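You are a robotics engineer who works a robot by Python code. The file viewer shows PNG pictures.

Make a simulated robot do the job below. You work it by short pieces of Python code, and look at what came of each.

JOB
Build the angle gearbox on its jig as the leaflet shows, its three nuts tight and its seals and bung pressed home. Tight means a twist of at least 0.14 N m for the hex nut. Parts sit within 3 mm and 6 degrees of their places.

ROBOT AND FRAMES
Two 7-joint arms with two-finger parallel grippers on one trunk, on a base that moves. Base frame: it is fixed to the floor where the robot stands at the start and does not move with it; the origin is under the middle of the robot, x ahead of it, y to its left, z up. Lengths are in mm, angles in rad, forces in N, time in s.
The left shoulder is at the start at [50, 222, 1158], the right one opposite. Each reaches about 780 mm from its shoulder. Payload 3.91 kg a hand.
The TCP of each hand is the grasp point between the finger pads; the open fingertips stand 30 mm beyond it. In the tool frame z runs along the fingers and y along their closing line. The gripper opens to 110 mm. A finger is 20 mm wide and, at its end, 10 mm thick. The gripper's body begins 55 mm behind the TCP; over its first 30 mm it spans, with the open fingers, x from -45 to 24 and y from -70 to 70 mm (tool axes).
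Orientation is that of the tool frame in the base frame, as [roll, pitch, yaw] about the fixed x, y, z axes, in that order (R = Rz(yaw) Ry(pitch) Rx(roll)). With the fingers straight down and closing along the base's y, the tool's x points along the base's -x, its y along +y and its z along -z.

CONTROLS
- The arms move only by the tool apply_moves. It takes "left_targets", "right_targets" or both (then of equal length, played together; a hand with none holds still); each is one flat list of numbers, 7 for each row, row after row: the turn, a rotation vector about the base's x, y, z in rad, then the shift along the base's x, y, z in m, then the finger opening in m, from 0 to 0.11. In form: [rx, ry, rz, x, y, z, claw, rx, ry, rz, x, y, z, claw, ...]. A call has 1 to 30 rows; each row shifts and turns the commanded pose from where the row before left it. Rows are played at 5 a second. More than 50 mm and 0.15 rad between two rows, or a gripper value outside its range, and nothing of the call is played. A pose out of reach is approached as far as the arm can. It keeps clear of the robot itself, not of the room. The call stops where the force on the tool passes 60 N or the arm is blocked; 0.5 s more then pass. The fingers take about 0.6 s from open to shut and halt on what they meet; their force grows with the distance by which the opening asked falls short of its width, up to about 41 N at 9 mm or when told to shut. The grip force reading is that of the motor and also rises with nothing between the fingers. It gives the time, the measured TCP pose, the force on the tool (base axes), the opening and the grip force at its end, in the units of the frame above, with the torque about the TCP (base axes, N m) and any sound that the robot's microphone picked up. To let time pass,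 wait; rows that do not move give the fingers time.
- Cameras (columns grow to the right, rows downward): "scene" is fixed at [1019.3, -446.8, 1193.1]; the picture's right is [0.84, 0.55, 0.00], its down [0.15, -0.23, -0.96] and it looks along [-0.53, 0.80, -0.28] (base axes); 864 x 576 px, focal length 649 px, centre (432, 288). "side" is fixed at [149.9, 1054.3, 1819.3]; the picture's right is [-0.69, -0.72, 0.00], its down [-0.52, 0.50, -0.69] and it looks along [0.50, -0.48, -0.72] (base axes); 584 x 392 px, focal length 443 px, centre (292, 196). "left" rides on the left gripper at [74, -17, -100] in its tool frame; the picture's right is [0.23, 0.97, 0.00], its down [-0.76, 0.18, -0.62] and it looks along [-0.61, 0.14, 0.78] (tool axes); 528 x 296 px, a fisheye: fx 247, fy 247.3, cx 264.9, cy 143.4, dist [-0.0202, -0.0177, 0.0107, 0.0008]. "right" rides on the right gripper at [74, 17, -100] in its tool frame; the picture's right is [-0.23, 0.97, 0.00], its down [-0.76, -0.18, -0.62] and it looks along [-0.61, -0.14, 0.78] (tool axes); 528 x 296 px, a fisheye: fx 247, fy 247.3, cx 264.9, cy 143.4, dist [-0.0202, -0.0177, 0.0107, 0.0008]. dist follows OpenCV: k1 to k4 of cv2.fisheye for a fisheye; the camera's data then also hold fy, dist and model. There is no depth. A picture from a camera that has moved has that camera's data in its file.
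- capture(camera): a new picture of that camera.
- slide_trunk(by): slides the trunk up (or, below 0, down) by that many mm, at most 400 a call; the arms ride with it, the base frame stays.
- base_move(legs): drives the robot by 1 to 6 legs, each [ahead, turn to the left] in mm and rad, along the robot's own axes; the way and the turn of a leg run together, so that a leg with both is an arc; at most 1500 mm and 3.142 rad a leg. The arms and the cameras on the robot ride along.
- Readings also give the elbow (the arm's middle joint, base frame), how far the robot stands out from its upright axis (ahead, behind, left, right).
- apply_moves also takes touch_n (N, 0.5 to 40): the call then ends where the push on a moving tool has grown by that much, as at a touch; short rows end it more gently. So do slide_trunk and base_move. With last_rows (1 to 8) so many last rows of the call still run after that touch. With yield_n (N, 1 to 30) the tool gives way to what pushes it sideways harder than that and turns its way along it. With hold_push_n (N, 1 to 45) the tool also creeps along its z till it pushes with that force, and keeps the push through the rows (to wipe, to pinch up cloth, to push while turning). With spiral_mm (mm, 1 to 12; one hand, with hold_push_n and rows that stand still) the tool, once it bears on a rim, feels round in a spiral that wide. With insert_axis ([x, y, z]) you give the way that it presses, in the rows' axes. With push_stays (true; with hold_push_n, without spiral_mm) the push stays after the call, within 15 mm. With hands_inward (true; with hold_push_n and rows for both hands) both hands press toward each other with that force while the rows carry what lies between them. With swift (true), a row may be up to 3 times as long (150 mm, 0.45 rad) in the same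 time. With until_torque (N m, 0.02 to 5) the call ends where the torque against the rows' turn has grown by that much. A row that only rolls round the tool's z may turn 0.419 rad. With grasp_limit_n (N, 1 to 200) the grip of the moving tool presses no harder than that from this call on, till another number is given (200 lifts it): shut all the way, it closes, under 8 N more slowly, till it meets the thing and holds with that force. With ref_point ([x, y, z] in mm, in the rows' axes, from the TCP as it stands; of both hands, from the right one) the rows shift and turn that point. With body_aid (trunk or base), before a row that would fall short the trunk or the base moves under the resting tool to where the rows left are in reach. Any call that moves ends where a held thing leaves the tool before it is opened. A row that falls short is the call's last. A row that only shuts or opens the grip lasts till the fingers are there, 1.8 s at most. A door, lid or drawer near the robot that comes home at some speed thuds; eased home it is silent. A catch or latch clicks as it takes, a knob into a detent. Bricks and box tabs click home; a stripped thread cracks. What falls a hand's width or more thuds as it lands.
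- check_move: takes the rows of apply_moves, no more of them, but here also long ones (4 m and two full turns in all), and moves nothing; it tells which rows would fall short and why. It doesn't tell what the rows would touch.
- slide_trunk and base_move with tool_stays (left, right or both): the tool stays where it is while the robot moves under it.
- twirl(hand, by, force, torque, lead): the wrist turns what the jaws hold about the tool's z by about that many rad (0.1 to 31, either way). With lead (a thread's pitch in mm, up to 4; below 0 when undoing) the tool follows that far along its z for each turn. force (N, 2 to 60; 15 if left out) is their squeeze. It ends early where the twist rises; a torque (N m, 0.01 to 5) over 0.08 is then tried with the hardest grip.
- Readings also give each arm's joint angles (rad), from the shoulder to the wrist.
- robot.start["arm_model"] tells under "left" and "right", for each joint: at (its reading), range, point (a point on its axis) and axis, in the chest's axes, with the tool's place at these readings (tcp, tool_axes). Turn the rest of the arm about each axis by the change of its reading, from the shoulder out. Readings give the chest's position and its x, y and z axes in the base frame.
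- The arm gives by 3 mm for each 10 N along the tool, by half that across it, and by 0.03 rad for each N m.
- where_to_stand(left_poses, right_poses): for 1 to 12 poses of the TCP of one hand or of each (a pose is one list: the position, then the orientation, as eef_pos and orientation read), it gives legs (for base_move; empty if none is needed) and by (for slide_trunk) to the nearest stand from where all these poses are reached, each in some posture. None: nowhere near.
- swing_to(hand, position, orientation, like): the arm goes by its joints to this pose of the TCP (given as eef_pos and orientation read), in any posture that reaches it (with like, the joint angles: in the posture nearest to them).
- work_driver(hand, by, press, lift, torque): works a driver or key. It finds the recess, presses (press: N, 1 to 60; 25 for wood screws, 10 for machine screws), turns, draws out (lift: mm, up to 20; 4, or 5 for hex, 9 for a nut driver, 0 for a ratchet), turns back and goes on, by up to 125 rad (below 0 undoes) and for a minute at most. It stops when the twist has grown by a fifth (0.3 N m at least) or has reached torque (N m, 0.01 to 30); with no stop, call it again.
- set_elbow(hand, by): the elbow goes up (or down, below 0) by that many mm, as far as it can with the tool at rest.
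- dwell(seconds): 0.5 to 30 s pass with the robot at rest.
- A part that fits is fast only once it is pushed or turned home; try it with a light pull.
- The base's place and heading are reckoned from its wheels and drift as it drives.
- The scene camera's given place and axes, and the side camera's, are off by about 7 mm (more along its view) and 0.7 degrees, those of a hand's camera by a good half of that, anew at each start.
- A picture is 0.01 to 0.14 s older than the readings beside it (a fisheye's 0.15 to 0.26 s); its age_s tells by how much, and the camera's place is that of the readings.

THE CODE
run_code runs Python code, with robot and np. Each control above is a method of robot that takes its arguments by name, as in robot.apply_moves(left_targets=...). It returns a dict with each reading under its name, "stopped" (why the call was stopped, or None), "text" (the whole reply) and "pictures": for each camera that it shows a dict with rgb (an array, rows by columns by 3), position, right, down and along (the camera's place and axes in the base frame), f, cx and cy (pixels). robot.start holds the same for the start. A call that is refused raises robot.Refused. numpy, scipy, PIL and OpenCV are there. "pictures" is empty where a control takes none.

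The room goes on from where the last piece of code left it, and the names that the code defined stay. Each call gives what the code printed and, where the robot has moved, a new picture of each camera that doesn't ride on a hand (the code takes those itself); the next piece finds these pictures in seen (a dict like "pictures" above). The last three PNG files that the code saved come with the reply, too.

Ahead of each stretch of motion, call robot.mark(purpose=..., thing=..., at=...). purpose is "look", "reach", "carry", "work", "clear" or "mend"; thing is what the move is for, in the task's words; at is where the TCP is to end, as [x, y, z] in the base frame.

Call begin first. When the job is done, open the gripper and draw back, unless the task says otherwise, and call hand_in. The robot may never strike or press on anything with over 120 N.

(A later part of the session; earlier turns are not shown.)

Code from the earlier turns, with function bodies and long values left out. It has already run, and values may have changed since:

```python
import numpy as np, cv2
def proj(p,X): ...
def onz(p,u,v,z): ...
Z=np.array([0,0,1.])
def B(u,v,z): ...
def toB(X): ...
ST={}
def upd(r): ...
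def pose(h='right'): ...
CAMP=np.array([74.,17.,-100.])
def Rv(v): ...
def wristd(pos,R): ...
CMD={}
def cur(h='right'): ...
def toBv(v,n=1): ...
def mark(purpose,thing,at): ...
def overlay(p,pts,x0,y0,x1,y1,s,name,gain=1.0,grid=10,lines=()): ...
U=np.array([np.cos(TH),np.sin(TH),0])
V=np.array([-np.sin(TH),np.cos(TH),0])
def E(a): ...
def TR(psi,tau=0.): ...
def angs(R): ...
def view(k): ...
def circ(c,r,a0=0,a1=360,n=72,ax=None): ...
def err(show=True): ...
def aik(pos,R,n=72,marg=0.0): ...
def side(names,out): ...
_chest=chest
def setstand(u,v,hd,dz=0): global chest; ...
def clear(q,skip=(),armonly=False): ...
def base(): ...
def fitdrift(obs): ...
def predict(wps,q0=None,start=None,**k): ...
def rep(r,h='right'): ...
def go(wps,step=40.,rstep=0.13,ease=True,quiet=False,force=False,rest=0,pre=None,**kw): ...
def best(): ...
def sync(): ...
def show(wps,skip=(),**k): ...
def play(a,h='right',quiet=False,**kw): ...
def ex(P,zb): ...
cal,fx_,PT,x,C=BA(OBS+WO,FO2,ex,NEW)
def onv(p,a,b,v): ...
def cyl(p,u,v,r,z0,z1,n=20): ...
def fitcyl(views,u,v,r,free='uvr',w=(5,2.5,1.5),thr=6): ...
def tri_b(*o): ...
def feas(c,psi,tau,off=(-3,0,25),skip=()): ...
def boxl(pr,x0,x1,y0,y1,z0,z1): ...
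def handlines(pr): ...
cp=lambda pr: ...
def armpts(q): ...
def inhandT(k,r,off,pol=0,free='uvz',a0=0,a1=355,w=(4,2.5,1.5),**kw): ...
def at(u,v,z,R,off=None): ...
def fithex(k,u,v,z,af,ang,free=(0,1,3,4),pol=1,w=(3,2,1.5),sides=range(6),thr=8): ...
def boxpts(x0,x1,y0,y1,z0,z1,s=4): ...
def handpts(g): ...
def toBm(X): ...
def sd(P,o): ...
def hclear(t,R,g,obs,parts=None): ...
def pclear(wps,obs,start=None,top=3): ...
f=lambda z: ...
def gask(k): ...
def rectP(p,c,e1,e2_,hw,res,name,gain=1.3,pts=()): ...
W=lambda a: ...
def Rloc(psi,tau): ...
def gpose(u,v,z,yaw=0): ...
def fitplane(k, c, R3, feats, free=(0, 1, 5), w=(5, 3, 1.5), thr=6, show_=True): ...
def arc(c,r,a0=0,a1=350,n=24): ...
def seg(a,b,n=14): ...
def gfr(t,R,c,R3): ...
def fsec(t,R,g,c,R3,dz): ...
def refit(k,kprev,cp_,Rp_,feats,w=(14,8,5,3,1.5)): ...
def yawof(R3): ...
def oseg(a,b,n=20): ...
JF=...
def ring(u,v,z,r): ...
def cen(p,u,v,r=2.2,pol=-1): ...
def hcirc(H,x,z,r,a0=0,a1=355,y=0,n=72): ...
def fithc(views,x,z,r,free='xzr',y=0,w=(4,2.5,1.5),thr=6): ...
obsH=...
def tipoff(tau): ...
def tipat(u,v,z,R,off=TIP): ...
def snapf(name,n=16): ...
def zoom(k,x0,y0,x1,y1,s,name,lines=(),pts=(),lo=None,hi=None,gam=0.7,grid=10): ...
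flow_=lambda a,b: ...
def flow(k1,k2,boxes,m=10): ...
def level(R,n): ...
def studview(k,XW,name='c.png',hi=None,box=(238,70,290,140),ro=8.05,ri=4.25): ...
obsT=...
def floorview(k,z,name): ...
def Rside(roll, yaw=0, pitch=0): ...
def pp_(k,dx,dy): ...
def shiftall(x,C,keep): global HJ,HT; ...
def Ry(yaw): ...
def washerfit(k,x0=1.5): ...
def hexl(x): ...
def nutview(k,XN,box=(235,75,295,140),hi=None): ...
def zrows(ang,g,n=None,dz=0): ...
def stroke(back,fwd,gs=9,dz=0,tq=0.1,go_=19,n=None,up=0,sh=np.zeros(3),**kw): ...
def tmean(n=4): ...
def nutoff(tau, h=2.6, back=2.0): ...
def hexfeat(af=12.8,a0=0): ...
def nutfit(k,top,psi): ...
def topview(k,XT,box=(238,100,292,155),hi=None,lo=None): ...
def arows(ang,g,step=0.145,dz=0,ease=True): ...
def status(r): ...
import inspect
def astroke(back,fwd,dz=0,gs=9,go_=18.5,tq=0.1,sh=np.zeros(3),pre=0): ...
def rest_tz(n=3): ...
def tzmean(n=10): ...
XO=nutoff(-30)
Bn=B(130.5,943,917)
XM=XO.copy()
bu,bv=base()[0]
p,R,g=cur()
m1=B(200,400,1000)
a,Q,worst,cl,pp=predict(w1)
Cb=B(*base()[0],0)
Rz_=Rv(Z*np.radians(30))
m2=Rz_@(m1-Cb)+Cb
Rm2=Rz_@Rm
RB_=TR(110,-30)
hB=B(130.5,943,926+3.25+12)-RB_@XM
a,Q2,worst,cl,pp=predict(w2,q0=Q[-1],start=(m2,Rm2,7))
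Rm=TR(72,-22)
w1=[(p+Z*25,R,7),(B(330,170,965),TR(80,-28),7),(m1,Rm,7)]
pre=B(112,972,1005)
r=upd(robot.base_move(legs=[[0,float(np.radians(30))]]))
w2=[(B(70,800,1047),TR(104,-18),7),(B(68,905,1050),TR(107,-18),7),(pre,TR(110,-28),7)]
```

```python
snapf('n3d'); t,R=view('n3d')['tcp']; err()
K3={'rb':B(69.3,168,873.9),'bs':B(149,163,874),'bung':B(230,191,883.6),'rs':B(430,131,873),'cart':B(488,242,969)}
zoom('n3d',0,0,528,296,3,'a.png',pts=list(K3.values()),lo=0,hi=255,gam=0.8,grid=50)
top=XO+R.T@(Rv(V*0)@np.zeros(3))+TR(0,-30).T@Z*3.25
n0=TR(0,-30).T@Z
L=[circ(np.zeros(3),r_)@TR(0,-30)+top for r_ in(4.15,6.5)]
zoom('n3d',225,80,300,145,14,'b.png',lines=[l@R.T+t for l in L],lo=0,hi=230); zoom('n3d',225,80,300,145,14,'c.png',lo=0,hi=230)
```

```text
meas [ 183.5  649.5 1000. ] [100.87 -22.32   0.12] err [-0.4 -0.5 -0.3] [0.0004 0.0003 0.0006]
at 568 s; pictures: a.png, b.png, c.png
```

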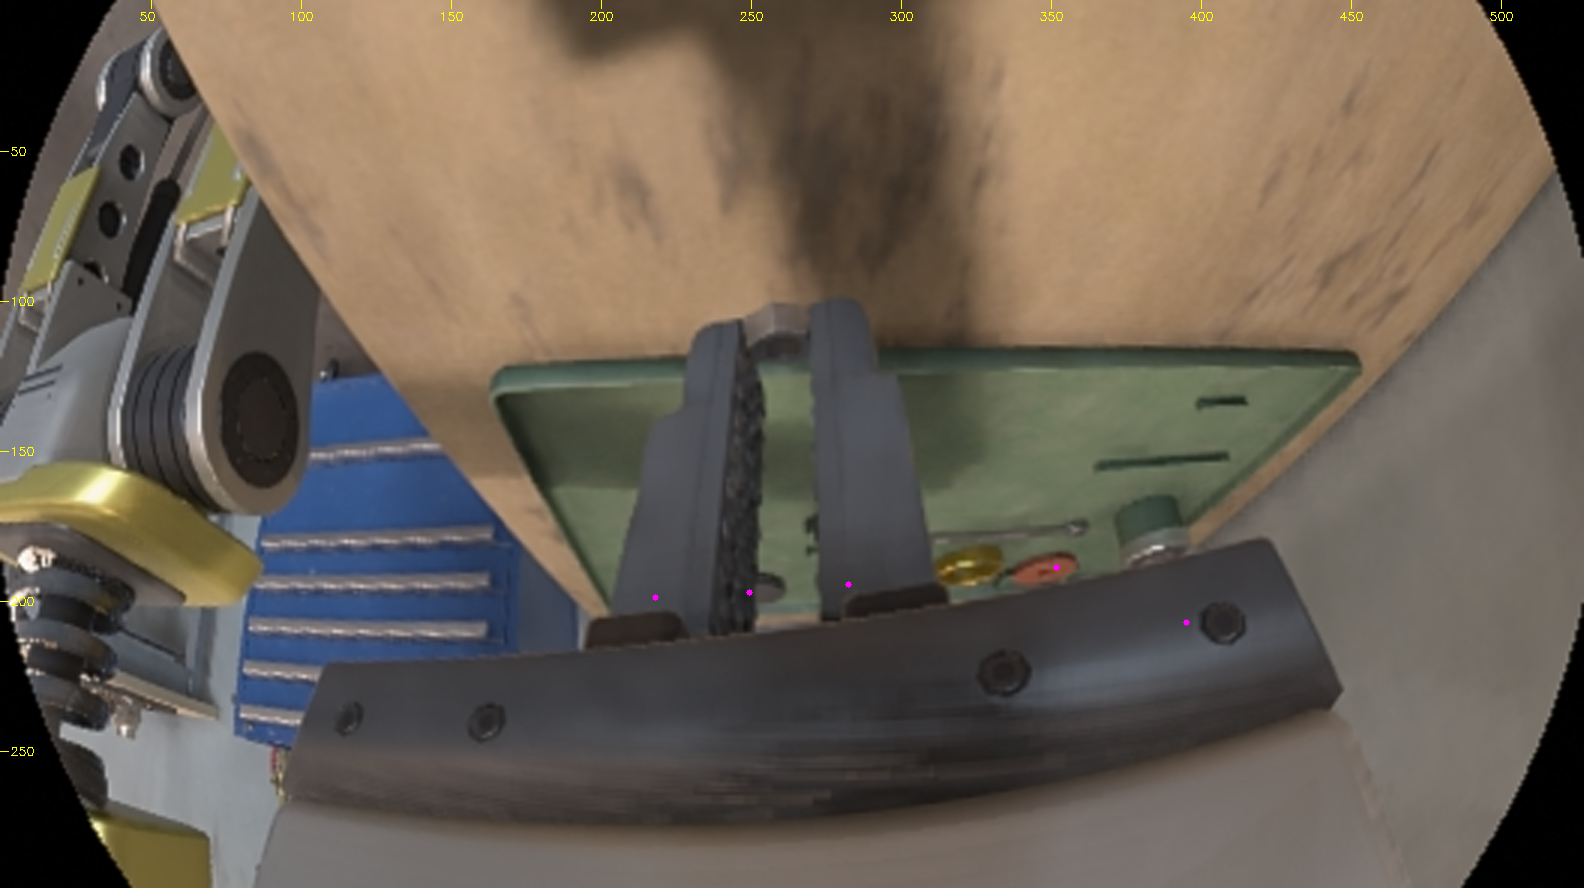

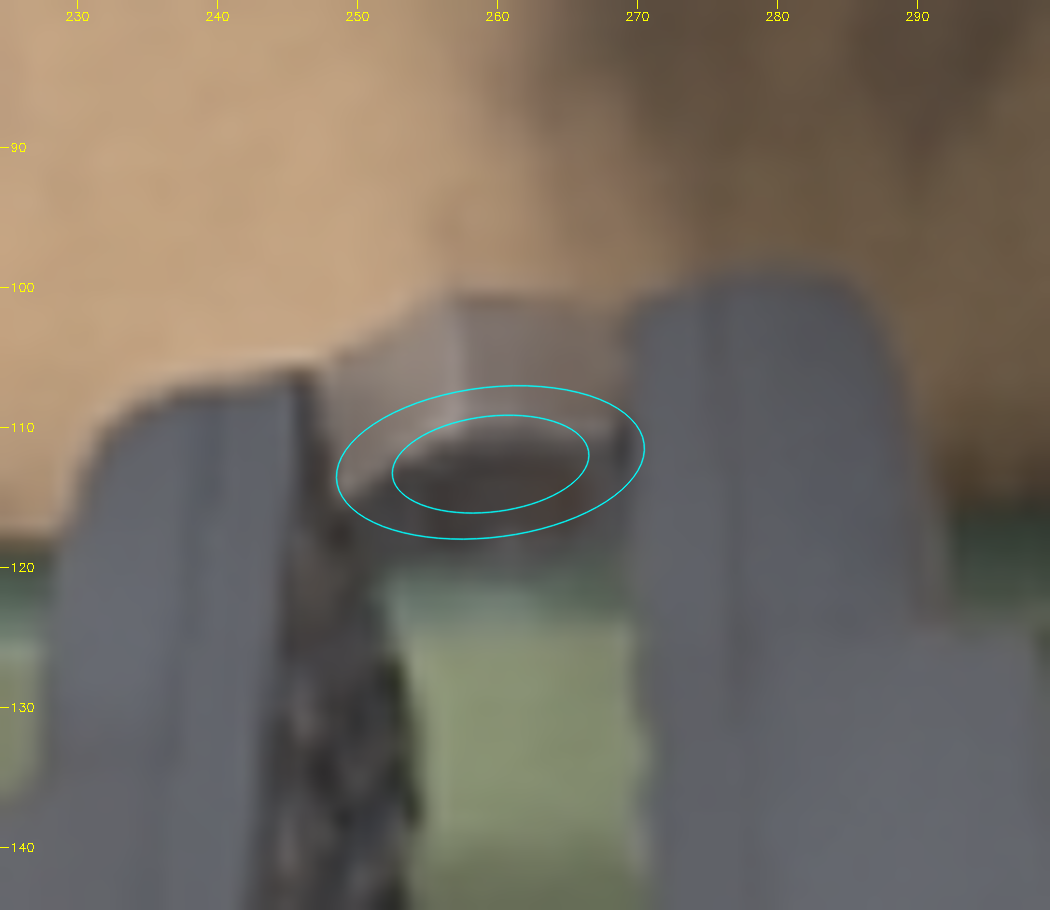

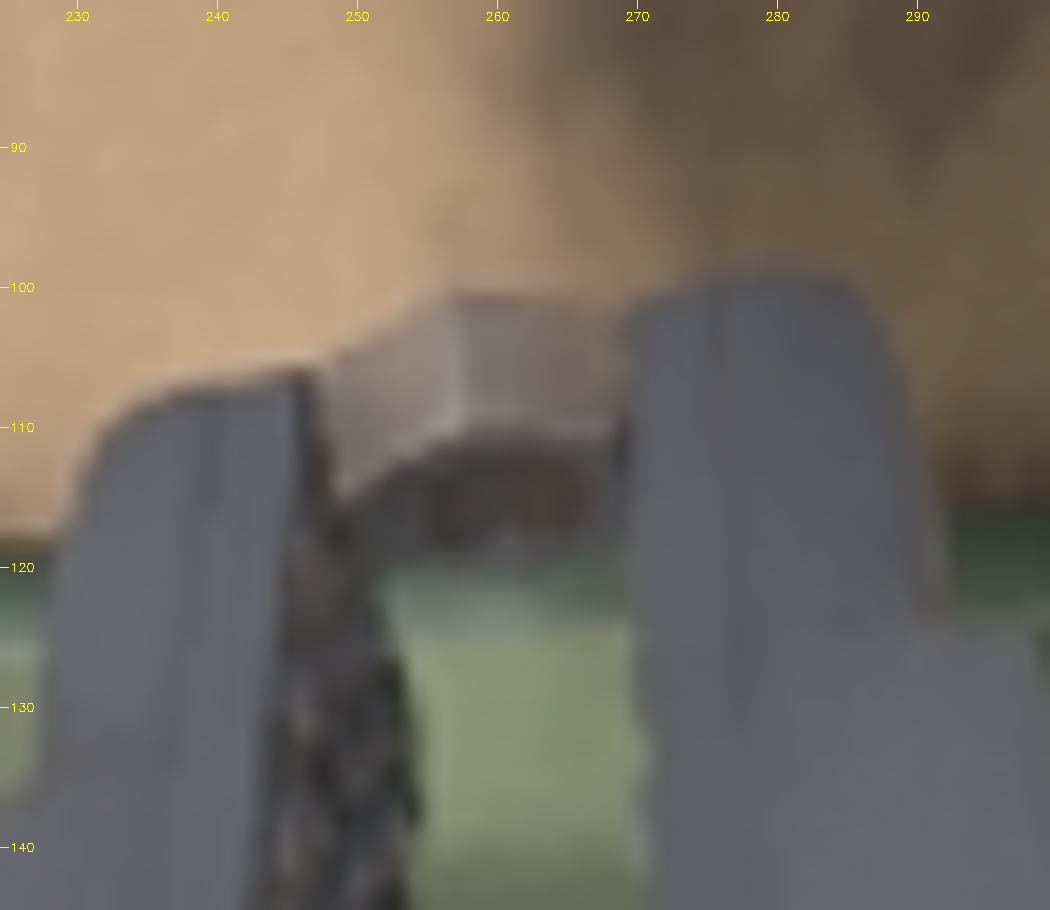

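```python
pv=view('n3d'); t,R=pv['tcp']; R30=TR(0,-30)
def nutpts(dx,dy,h,tilt=0):
    # level frame about the lowest corner; returns tool-frame points
    c=np.array([10,0,30.])+R30.T@(U*dx+V*dy+Z*h); Rn=R30.T@Rv(V*np.radians(tilt))
    P={}
    for i in range(6):
        a=np.radians(60*i)
        P['t%d'%i]=c+Rn@(U*7.4*np.cos(a)+V*7.4*np.sin(a)+Z*3.25); P['b%d'%i]=c+Rn@(U*7.4*np.cos(a)+V*7.4*np.sin(a)-Z*3.25)
    return c,P
for dx,h in[(-2,2.6),(-3,3.2),(-4,3.2),(-4,2.6),(-5,2.6)]:
    c,P=nutpts(dx,0,h); print(dx,h,c.round(1),{k:proj(pv,t+R@P[k])[0].round(1).tolist() for k in('b0','t0','t1','t5','t3','b1','b5')})
zoom('n3d',290,160,400,210,12,'a.png',pts=[B(430,131,873),B(345,173,878),B(488,242,908)],lo=0,hi=255,gam=0.8)
zoom('n3d',150,100,270,210,9,'b.png',pts=[B(149,163,874)],lo=0,hi=255,gam=0.8)
print(PT.keys())
```

```text
-2 2.6 [ 7.   0.  28.7] {'b0': [255.6, 97.1], 't0': [256.7, 106.7], 't1': [247.4, 111.9], 't5': [269.1, 107.6], 't3': [262.1, 118.2], 'b1': [246.5, 102.5], 'b5': [267.7, 98.1]}
-3 3.2 [ 5.8  0.  28.7] {'b0': [256.1, 98.8], 't0': [257.2, 108.5], 't1': [247.9, 113.6], 't5': [269.5, 109.3], 't3': [262.5, 119.8], 'b1': [247.0, 104.1], 'b5': [268.1, 99.8]}
-4 3.2 [ 4.9  0.  29.2] {'b0': [256.5, 99.7], 't0': [257.6, 109.3], 't1': [248.4, 114.4], 't5': [269.8, 110.1], 't3': [262.8, 120.5], 'b1': [247.5, 104.9], 'b5': [268.4, 100.7]}
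-4 2.6 [ 5.2  0.  29.7] {'b0': [256.4, 98.8], 't0': [257.5, 108.4], 't1': [248.3, 113.5], 't5': [269.7, 109.2], 't3': [262.7, 119.6], 'b1': [247.4, 104.1], 'b5': [268.3, 99.8]}
-5 2.6 [ 4.4  0.  30.2] {'b0': [256.8, 99.7], 't0': [257.9, 109.2], 't1': [248.7, 114.3], 't5': [270.0, 110.0], 't3': [263.0, 120.3], 'b1': [247.8, 104.9], 'b5': [268.6, 100.6]}
dict_keys(['J1', 'J2', 'J3', 'J4', 'P1', 'P2', 'bu', 'gA', 'gB', 'gC', 'hB', 'ht', 'nut2', 'nut3', 'pc', 'rb', 'sA', 'sA2', 'sB', 'sB2', 'sC', 'sC2', 'sh', 'tu', 'wa1', 'wa3'])
at 568 s; pictures: a.png, b.png
```

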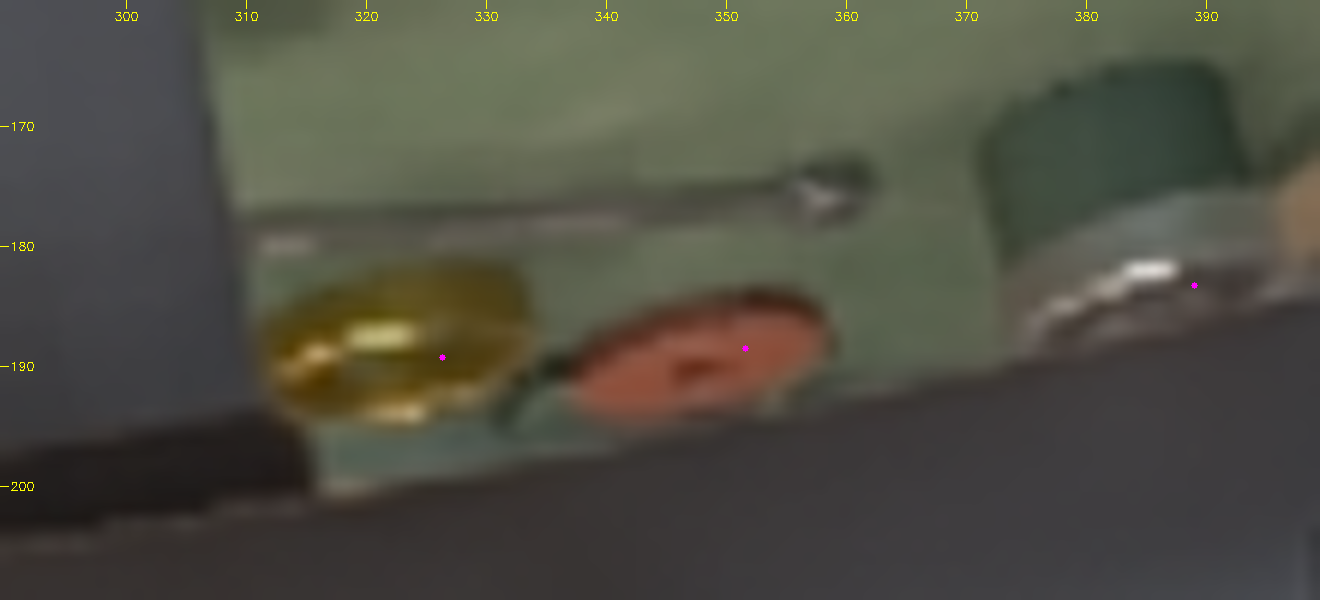

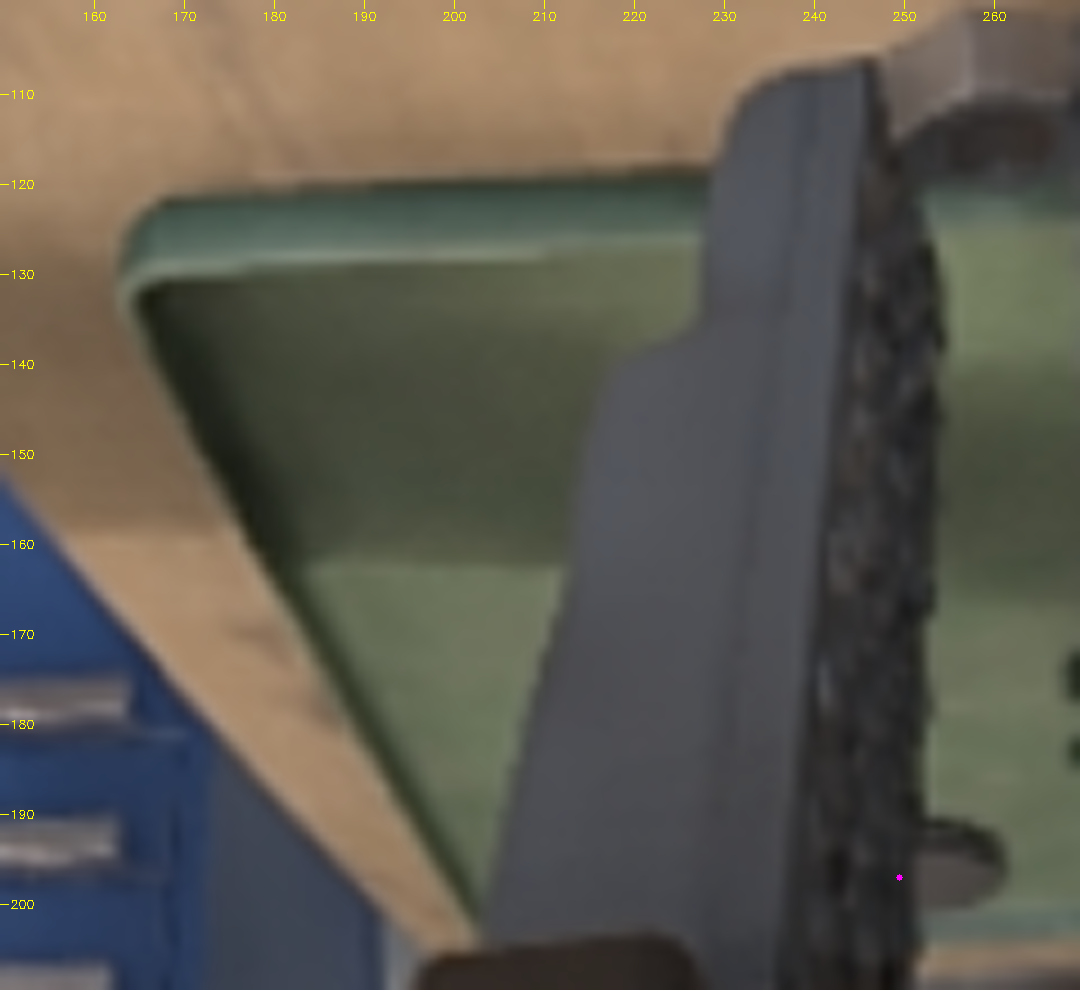

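```python
XM=np.array([4.7,0,29.2]); XT=XM+R30.T@Z*3.25; XBt=XM-R30.T@Z*3.25
x,C=fitdrift([(B(430,131,873),'n3d',347.7,189.7),(B(345,173,878),'n3d',322.2,190.5),(B(149,163,874),'n3d',248.5,196.7)])
Xj=B(171,878,900); print(toBv(Rv([0,0,x[2]])@(Xj-C)+C+np.r_[x[:2],0]-Xj))
# the fixed side camera sees the hand: compare
def toolcheck(cam,name,box,s):
    t,R=pose(); pic=dict(view(cam),rgb=robot.capture(camera={'S0':'scene','D0':'side'}[cam])['pictures'][{'S0':'scene','D0':'side'}[cam]]['rgb'])
    overlay(pic,[t+R@XM],*box,s,name,grid=10,lines=[l for l in handlines(t,R,ST['right_finger_gap']+1)])
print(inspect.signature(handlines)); toolcheck('S0','a.png',(470,150,570,270),8); toolcheck('D0','b.png',(290,185,380,260),10)
```

```text
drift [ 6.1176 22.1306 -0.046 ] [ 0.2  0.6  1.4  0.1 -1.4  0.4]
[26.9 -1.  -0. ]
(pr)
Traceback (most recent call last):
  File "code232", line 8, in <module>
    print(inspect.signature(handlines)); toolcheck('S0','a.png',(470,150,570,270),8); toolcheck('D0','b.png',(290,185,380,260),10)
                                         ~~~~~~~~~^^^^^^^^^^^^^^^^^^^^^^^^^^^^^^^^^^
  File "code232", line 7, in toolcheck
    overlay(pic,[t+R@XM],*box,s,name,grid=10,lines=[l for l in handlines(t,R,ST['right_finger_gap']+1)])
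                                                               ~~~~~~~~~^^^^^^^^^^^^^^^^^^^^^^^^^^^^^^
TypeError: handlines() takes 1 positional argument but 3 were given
at 568 s; pictures: none, as the robot has not moved
```

```python
def fingerbox(t,R,g):
    L=[]
    for s in(1,-1):
        for x in(-10,10):
            for y in(g/2,g/2+10): L.append(np.array([[x,s*y,30],[x,s*y,15]])@R.T+t)
        L.append(np.array([[-10,s*g/2,30],[10,s*g/2,30],[10,s*(g/2+10),30],[-10,s*(g/2+10),30],[-10,s*g/2,30]])@R.T+t)
    return L
def fixpic(cam,n=6):
    nm={'S0':'scene','D0':'side'}[cam]
    return dict(view(cam),rgb=np.mean([robot.capture(camera=nm)['pictures'][nm]['rgb'].astype(np.float32) for i in range(n)],0).astype(np.uint8))
def toolcheck(cam,name,box,s):
    t,R=best(); overlay(fixpic(cam),[t+R@CAMP],*box,s,name,grid=10,lines=fingerbox(t,R,ST['right_finger_gap']+1))
toolcheck('S0','a.png',(470,170,570,270),9); toolcheck('D0','b.png',(290,185,380,260),11)
```

```text
at 568 s; pictures: a.png, b.png
```

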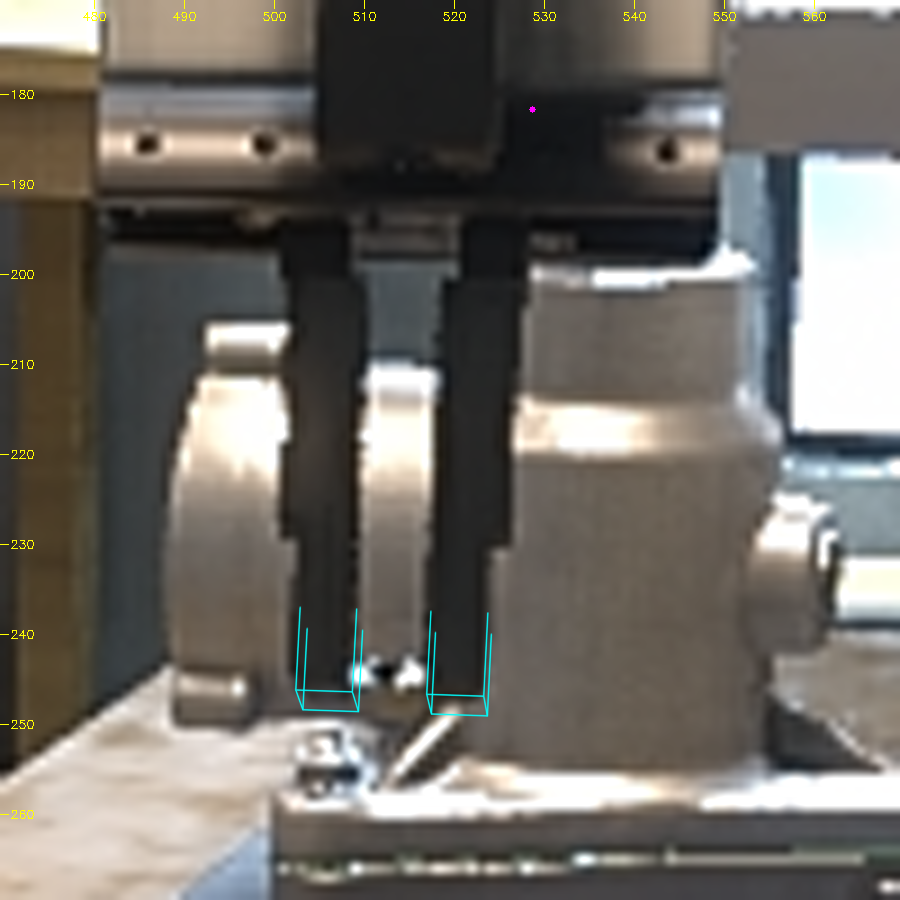

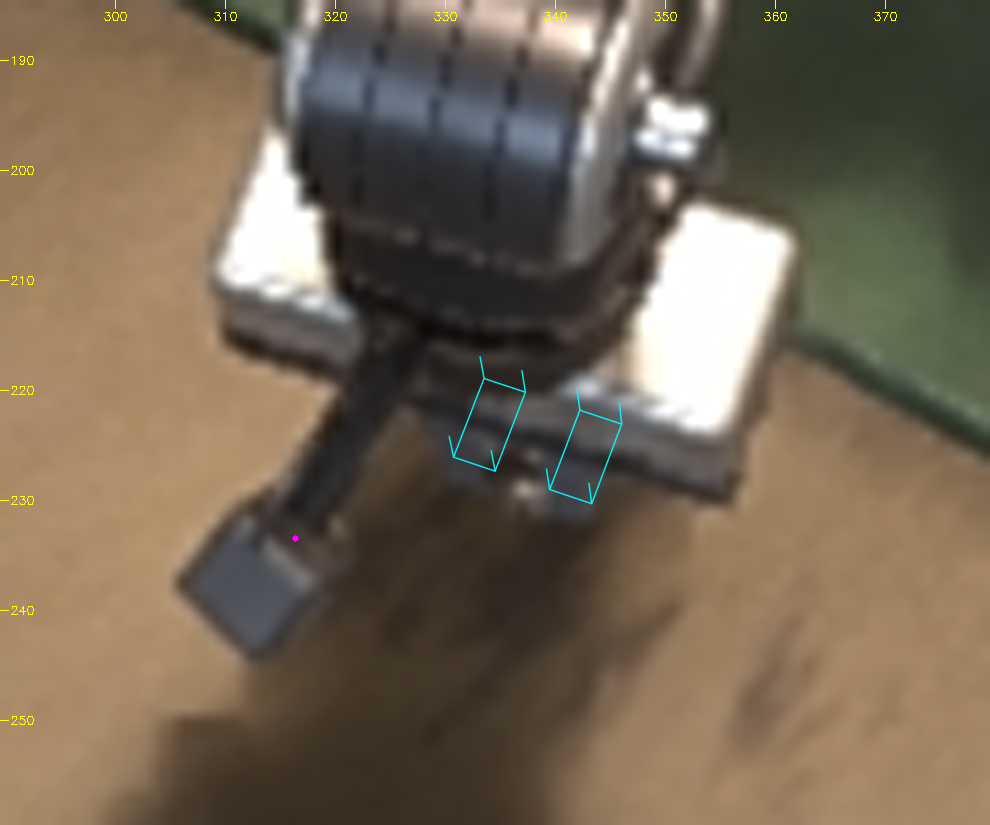

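```python
x=np.array([0,0,np.radians(-0.65)]); shiftall(x,C,keep=('n3d',)); print(base(),toB(pose()[0]))
pre=B(116,968,998)
w2=[(B(70,800,1047),TR(104,-18),7),(B(68,905,1050),TR(107,-18),7),(B(95,962,1030),TR(110,-22),7),(pre,TR(110,-28),7)]
show(w2); pclear(w2,obsH)
mark('carry','third nut',pre)
r=go(w2,rest=2); err(); snapf('n3e')
SB=B(129.3,942.3,926)
zoom('n3e',0,0,528,296,3,'a.png',pts=[SB,B(171.3,878.6,1056)],lines=[circ(SB,3),circ(SB-Z*13.4,8)],lo=0,hi=255,gam=0.8,grid=50)
```

```text
(array([-296.6,  489.4]), np.float64(91.3)) [ 182.1  655.4 1000.3]
rows 11 worst 0.1 arm clear (91, 'jshaft') qend [ 1.39  0.79 -1.46  0.97 -1.74  1.96 -0.17] margin [1.55 0.63 1.1  0.27 1.12 0.03 2.56] maxwd 537 elbow z 1194
   hand clear (16, 'jboss')
[(16.7, 'f+', 'lugT', [68.0, 864.0, 1049.0]), (25.4, 'f+', 'boss', [68.0, 876.0, 1050.0]), (26.9, 'f-', 'boss', [116.0, 968.0, 998.0])]
t 570.8 tcp [116.1 969.3 996.3] F [-0.1  0.2  0.8] T [0.   0.03 0.02] gap 12.1 gf 22.7 q [ 1.46  0.78 -1.62  0.94 -1.64  1.9  -0.17] 
meas [114.8 970.9 998.8] [109.98 -27.88  -0.04] err [-1.2  2.9  0.8] [ 0.0017  0.0014 -0.0004]
at 571 s; pictures: scene, side, a.png
```

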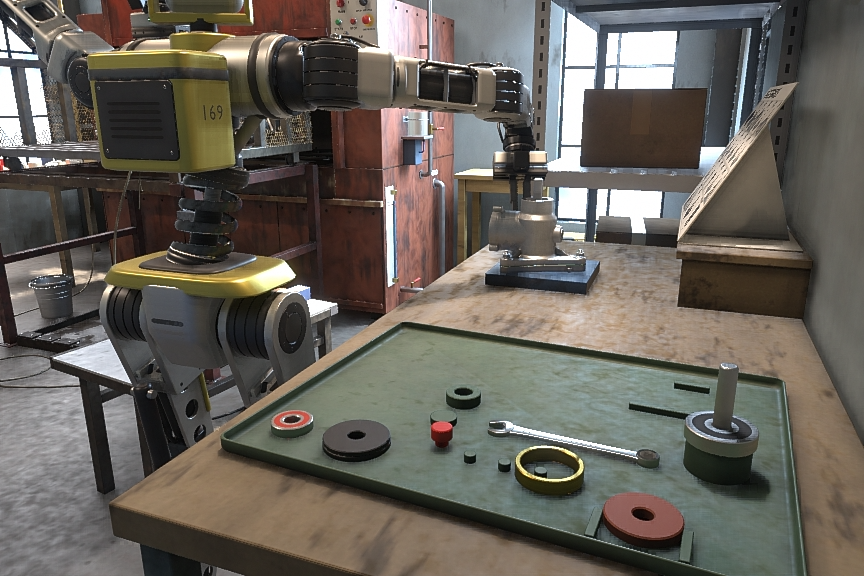

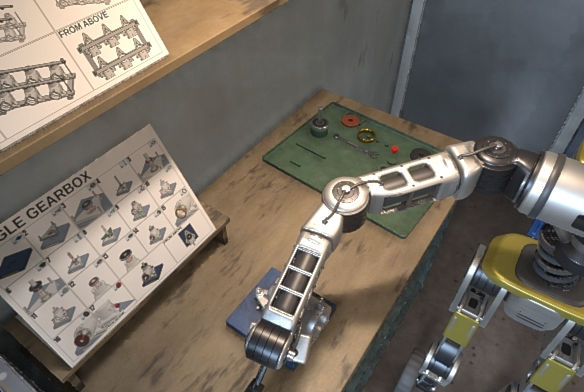

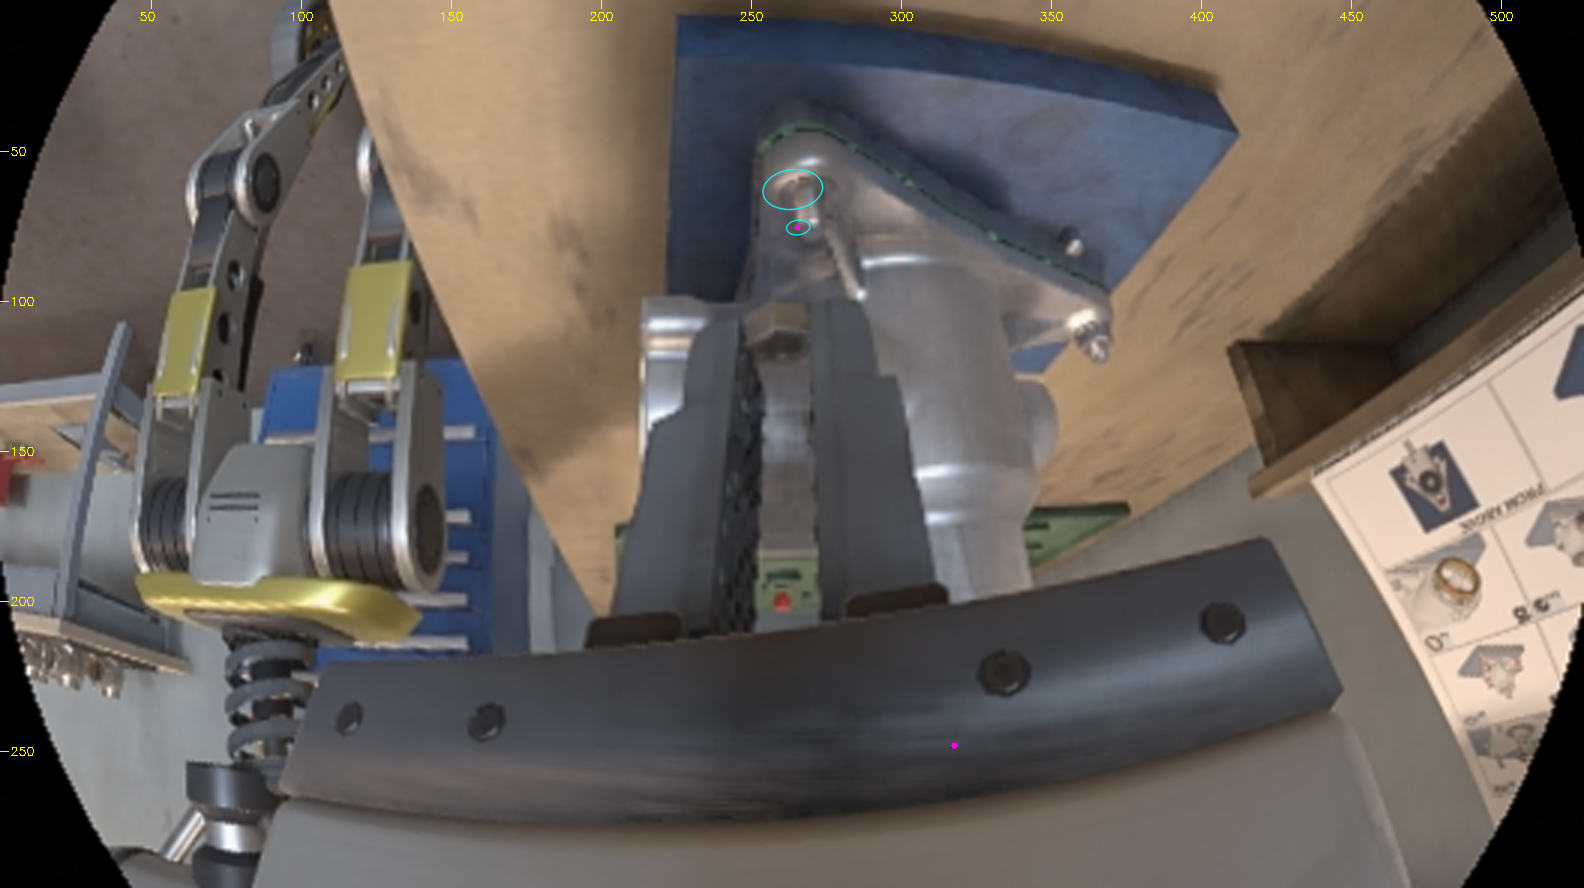

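```python
zoom('n3e',245,45,295,90,18,'a.png',lo=40,hi=230,gam=1)
c,R3,L=fitplane('n3e',B(190.5,879,885.2),Ry(0),JF,free=(0,1,5)); print(toB(c),yawof(R3)); 
zoom('n3e',200,0,430,140,6,'b.png',lines=L,lo=0,hi=255,gam=0.8)
print('stud B by jig',toB(c+R3@np.array([-59.8,64,0])), 'A',toB(c+R3@np.array([68.3,-.4,0])))
```

```text
plane n3e [ 1.48 -3.78  0.  ] [ 0.    0.   -0.29] 108 0.3 0.72
[192.  875.2 885.2] -0.29094246098199283
stud B by jig [132.5 939.5 885.2] A [260.3 874.5 885.2]
at 571 s; pictures: a.png, b.png
```

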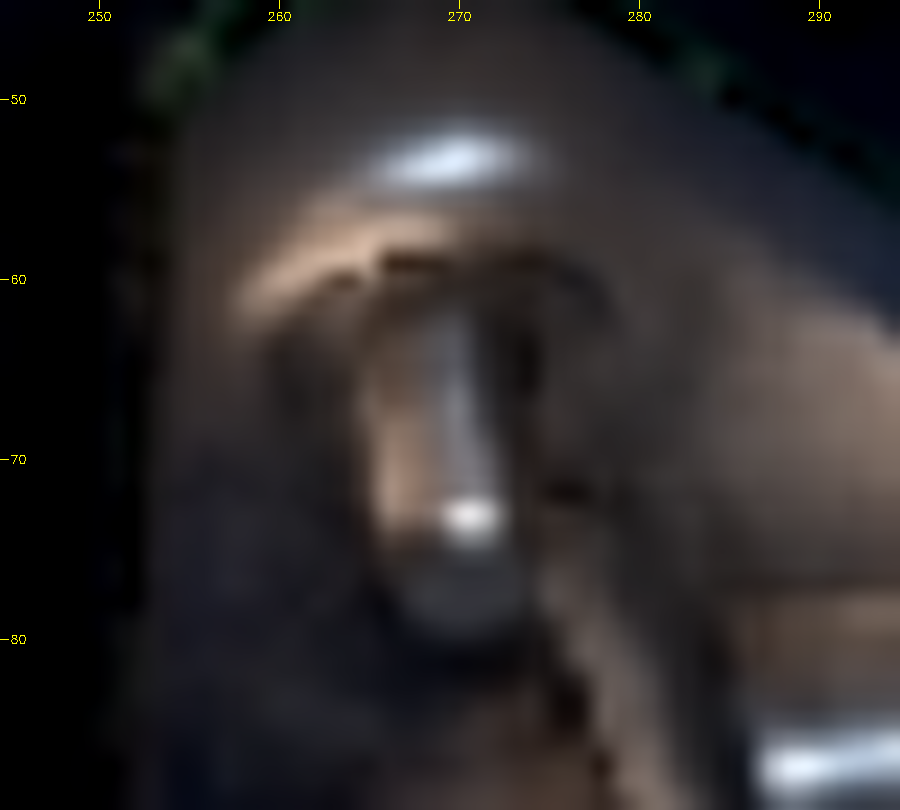

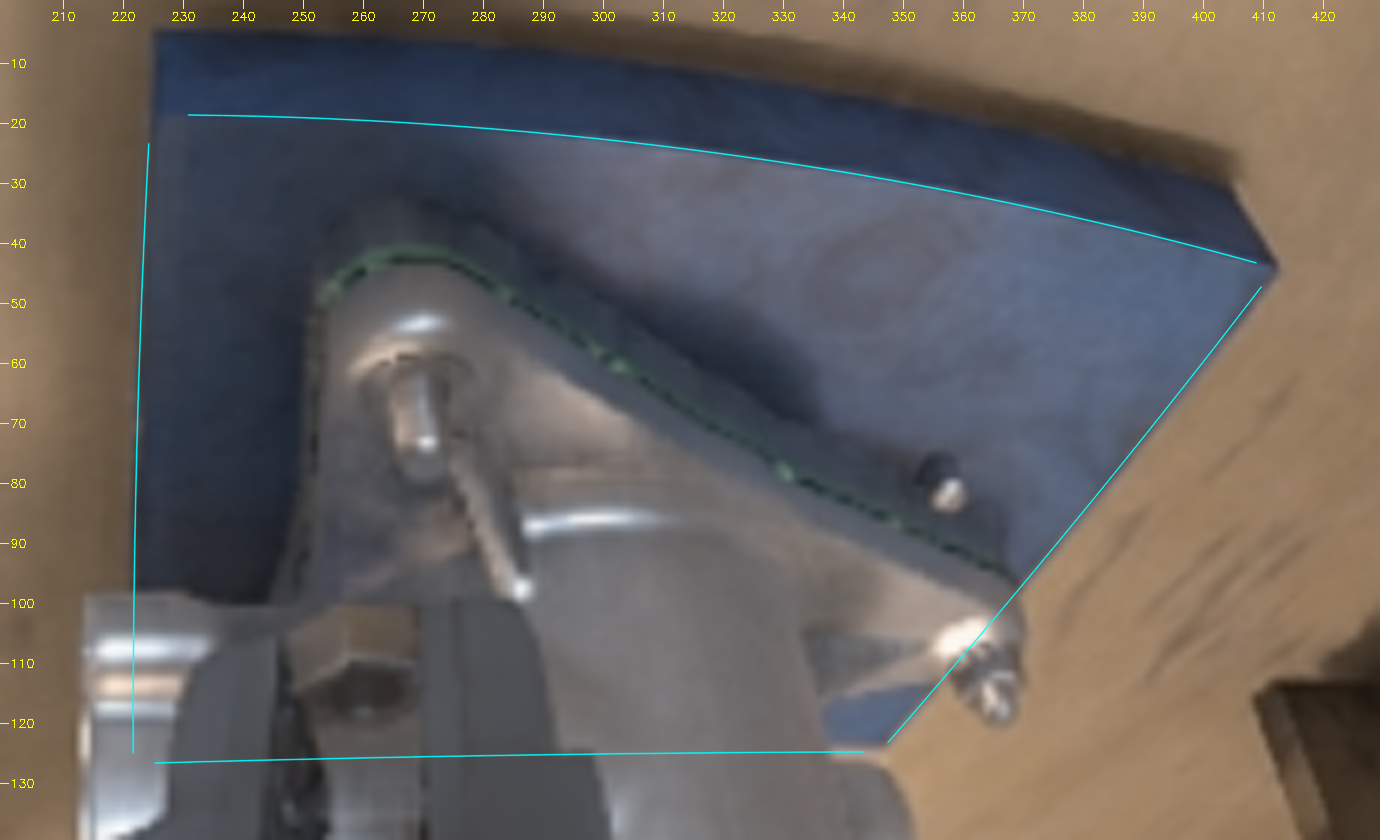

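```python
sB=onz(view('n3e'),270.3,77.3,926); print('stud',toB(sB))
def alignjig(c,R3,keep,rot=None):
    C=np.r_[ST['robot x, y, heading'][:2],0]; a=np.radians(yawof(R3)) if rot is None else np.radians(rot)
    X=B(190.5,879,885.2); d=c-(Rv([0,0,a])@(X-C)+C); shiftall(np.r_[d[:2],a],C,keep); print('aligned',toB(c),np.degrees(a).round(2),d.round(1))
alignjig(c,R3,('n3e',)); print('stud',toB(sB),base())
RB_=TR(110,-30); hB=sB+Z*6-RB_@XBt; print(toB(hB),hclear(hB,RB_,13,obsH)[:3])
sync()
wps=[(hB+Z*14+V*5-U*2,RB_,7),(hB,RB_,7)]; pclear(wps,obsH)
r=go(wps,step=14,rest=3); err(); snapf('n3f')
def lowview(k,sB,box=(235,70,295,130),name='c.png'):
    t,R=view(k)['tcp']; cb=t+R@XBt; s_=np.r_[cb[:2],926.]
    zoom(k,*box,12,'a.png',lo=30,hi=230,gam=.9); zoom(k,*box,12,'b.png',lo=30,hi=230,gam=.9,lines=[circ(s_,3),circ(s_-Z*13.4,4),circ(s_-Z*13.4,8),circ(cb,4)])
    side(['a.png','b.png'],name); print('nut bottom',toB(cb),'other',toB(pose()[0]+pose()[1]@XBt),'px',proj(view(k),s_).round(1),proj(view(k),s_-Z*13.4).round(1))
lowview('n3f',sB)
```

```text
stud [133.6 939.8 926. ]
aligned [190.5 879.  885.2] -0.29 [-0.3 -1.4  0. ]
stud [131.8 943.3 926. ] (array([-296.1,  490.7]), np.float64(91.6))
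[128.2 953.2 962.9] [(7.5, 'f-', 'boss'), (13.0, 'f-', 'lugL'), (15.2, 'f+', 'boss')]
[(8.5, 'f-', 'boss', [128.0, 953.0, 963.0]), (14.2, 'f+', 'boss', [128.0, 953.0, 963.0]), (16.0, 'f-', 'lugL', [128.0, 953.0, 963.0])]
t 572.2 tcp [128.1 952.1 962.1] F [0.3 0.1 0.7] T [ 0.01 -0.01 -0.02] gap 12.1 gf 23.3 q [ 1.39  0.83 -1.64  0.98 -1.65  1.85 -0.17] 
meas [127.5 952.  963. ] [110.25 -29.93  -0.02] err [-0.6 -1.2  0.1] [0.001  0.0006 0.0044]
nut bottom [131.2 942.1 932.1] other [131.7 942.2 931.2] px [[258.3  97.8]] [[256.2  80.6]]
at 572 s; pictures: scene, side, c.png
```

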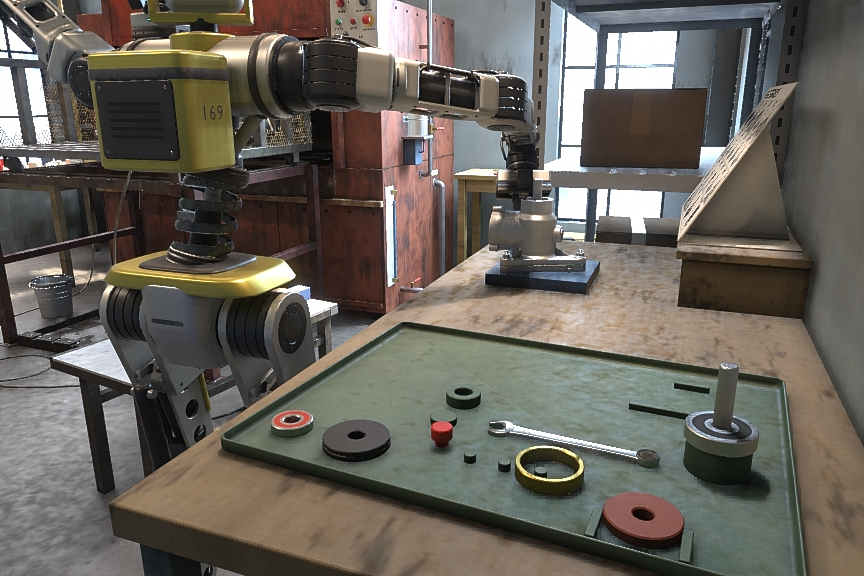

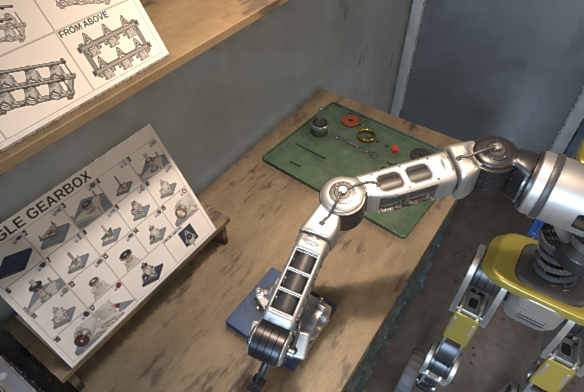

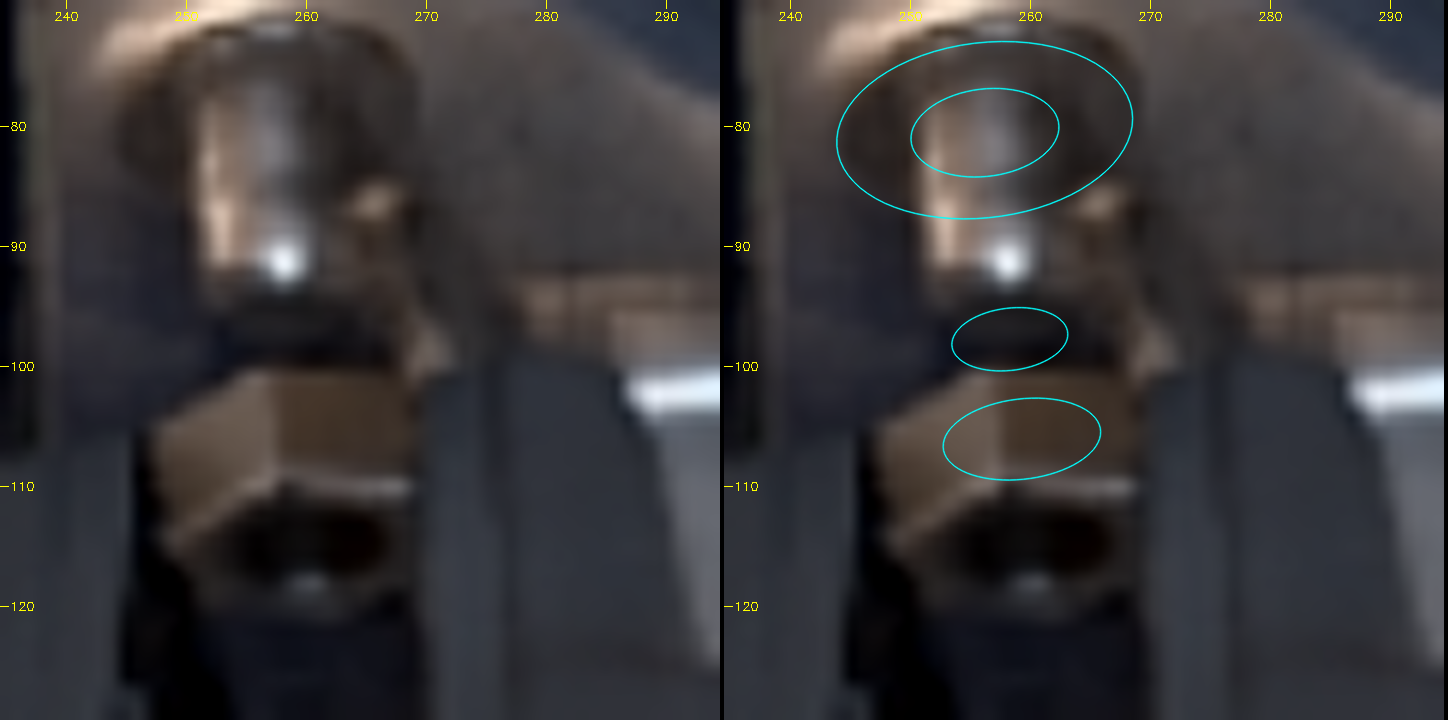

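```python
sync(); p,R,g=cur(); print(toB(p+R@XBt))
d=E(110)*1.3
r=go([(p+d-Z*2,RB_,7)],step=2,ease=False,quiet=True); p,R,g=cur()
r=go([(p-Z*14,RB_,7)],step=1.5,ease=False,touch_n=3); print(toB(pose()[0]+pose()[1]@XBt)); err(); snapf('n3g'); lowview('n3g',sB,box=(235,80,295,140))
```

```text
[131.7 942.4 931.4]
t 574.4 tcp [125.9 951.6 955.9] F [ 0.3 -0.5  0.4] T [ 0.01 -0.02 -0.01] gap 12.1 gf 22.5 q [ 1.37  0.82 -1.64  0.97 -1.65  1.84 -0.16] stopped in row 6 (right hand): the force on the tool changed by as much as was asked; the commanded pose now lies on the row's line, as far along as the tool got
[129.5 941.8 925. ]
meas [126.2 952.1 957.4] [109.74 -29.96   0.02] err [-1.4 -1.4  1.5] [ 0.0007 -0.     -0.0046]
nut bottom [129.8 942.2 926.5] other [129.5 941.8 925. ] px [[259.2 105.4]] [[257.   87.5]]
at 574 s; pictures: scene, side, c.png
```

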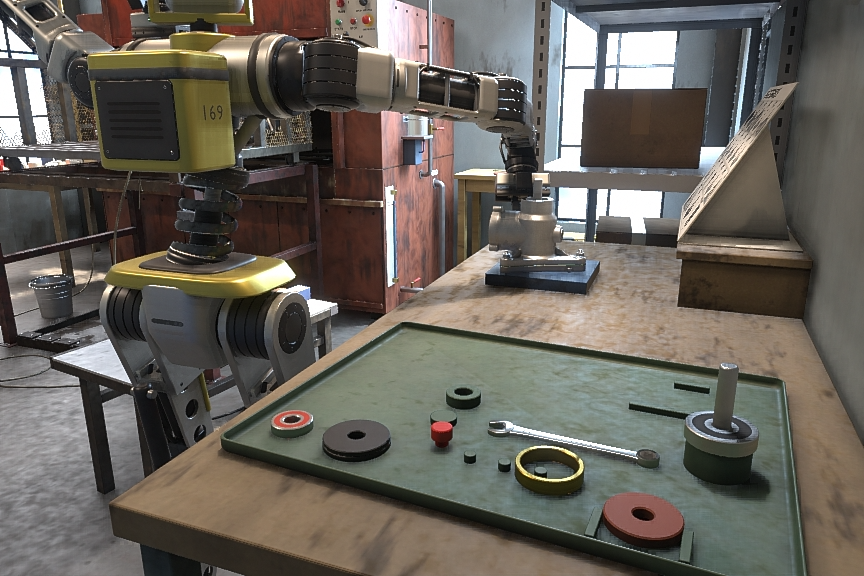

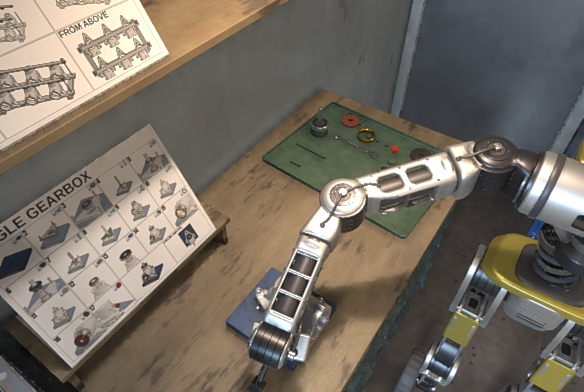

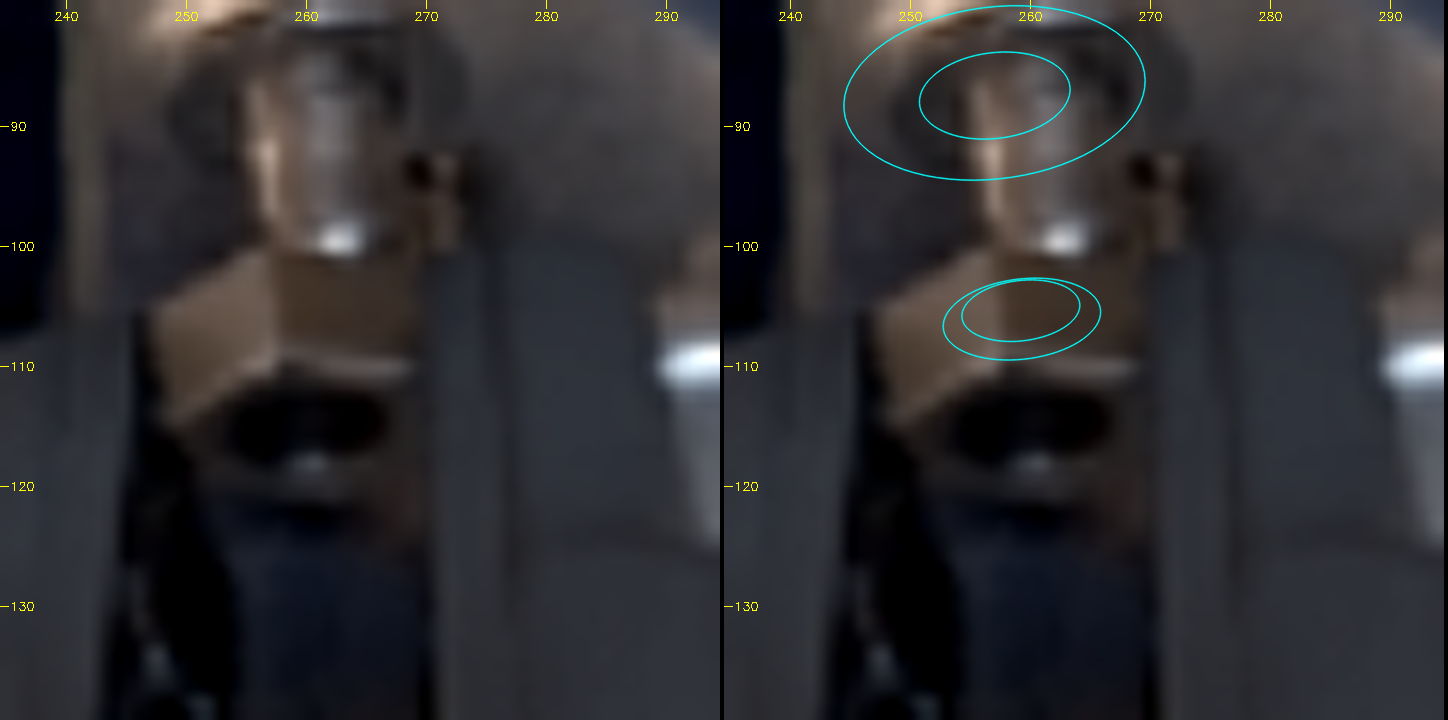

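```python
t,R=view('n3g')['tcp']; cb=t+R@XBt; s_=onz(view('n3g'),262.9,104.9,cb[2]); d=s_-cb; print(toBv(d))
r=play([[0,0,0,*((d*0.5+Z*0.5)/1000),0.007],[0,0,0,*((d*0.5)/1000),0.007],[0,0,0,0,0,0,0.007]],quiet=True); status(r)
snapf('n3h'); lowview('n3h',sB,box=(235,80,295,140))
```

```text
[2.  1.3 0. ]
t 575.1 nut [133.7 942.9 928.3] 109.7 -30.0 F [0.1 0.3 0. ] Tz -0.01 gap 12.1 gf 23.0 None []
nut bottom [133.8 944.7 924.9] other [133.7 942.9 925. ] px [[259.5 107.7]] [[257.3  89.6]]
at 575 s; pictures: scene, side, c.png
```

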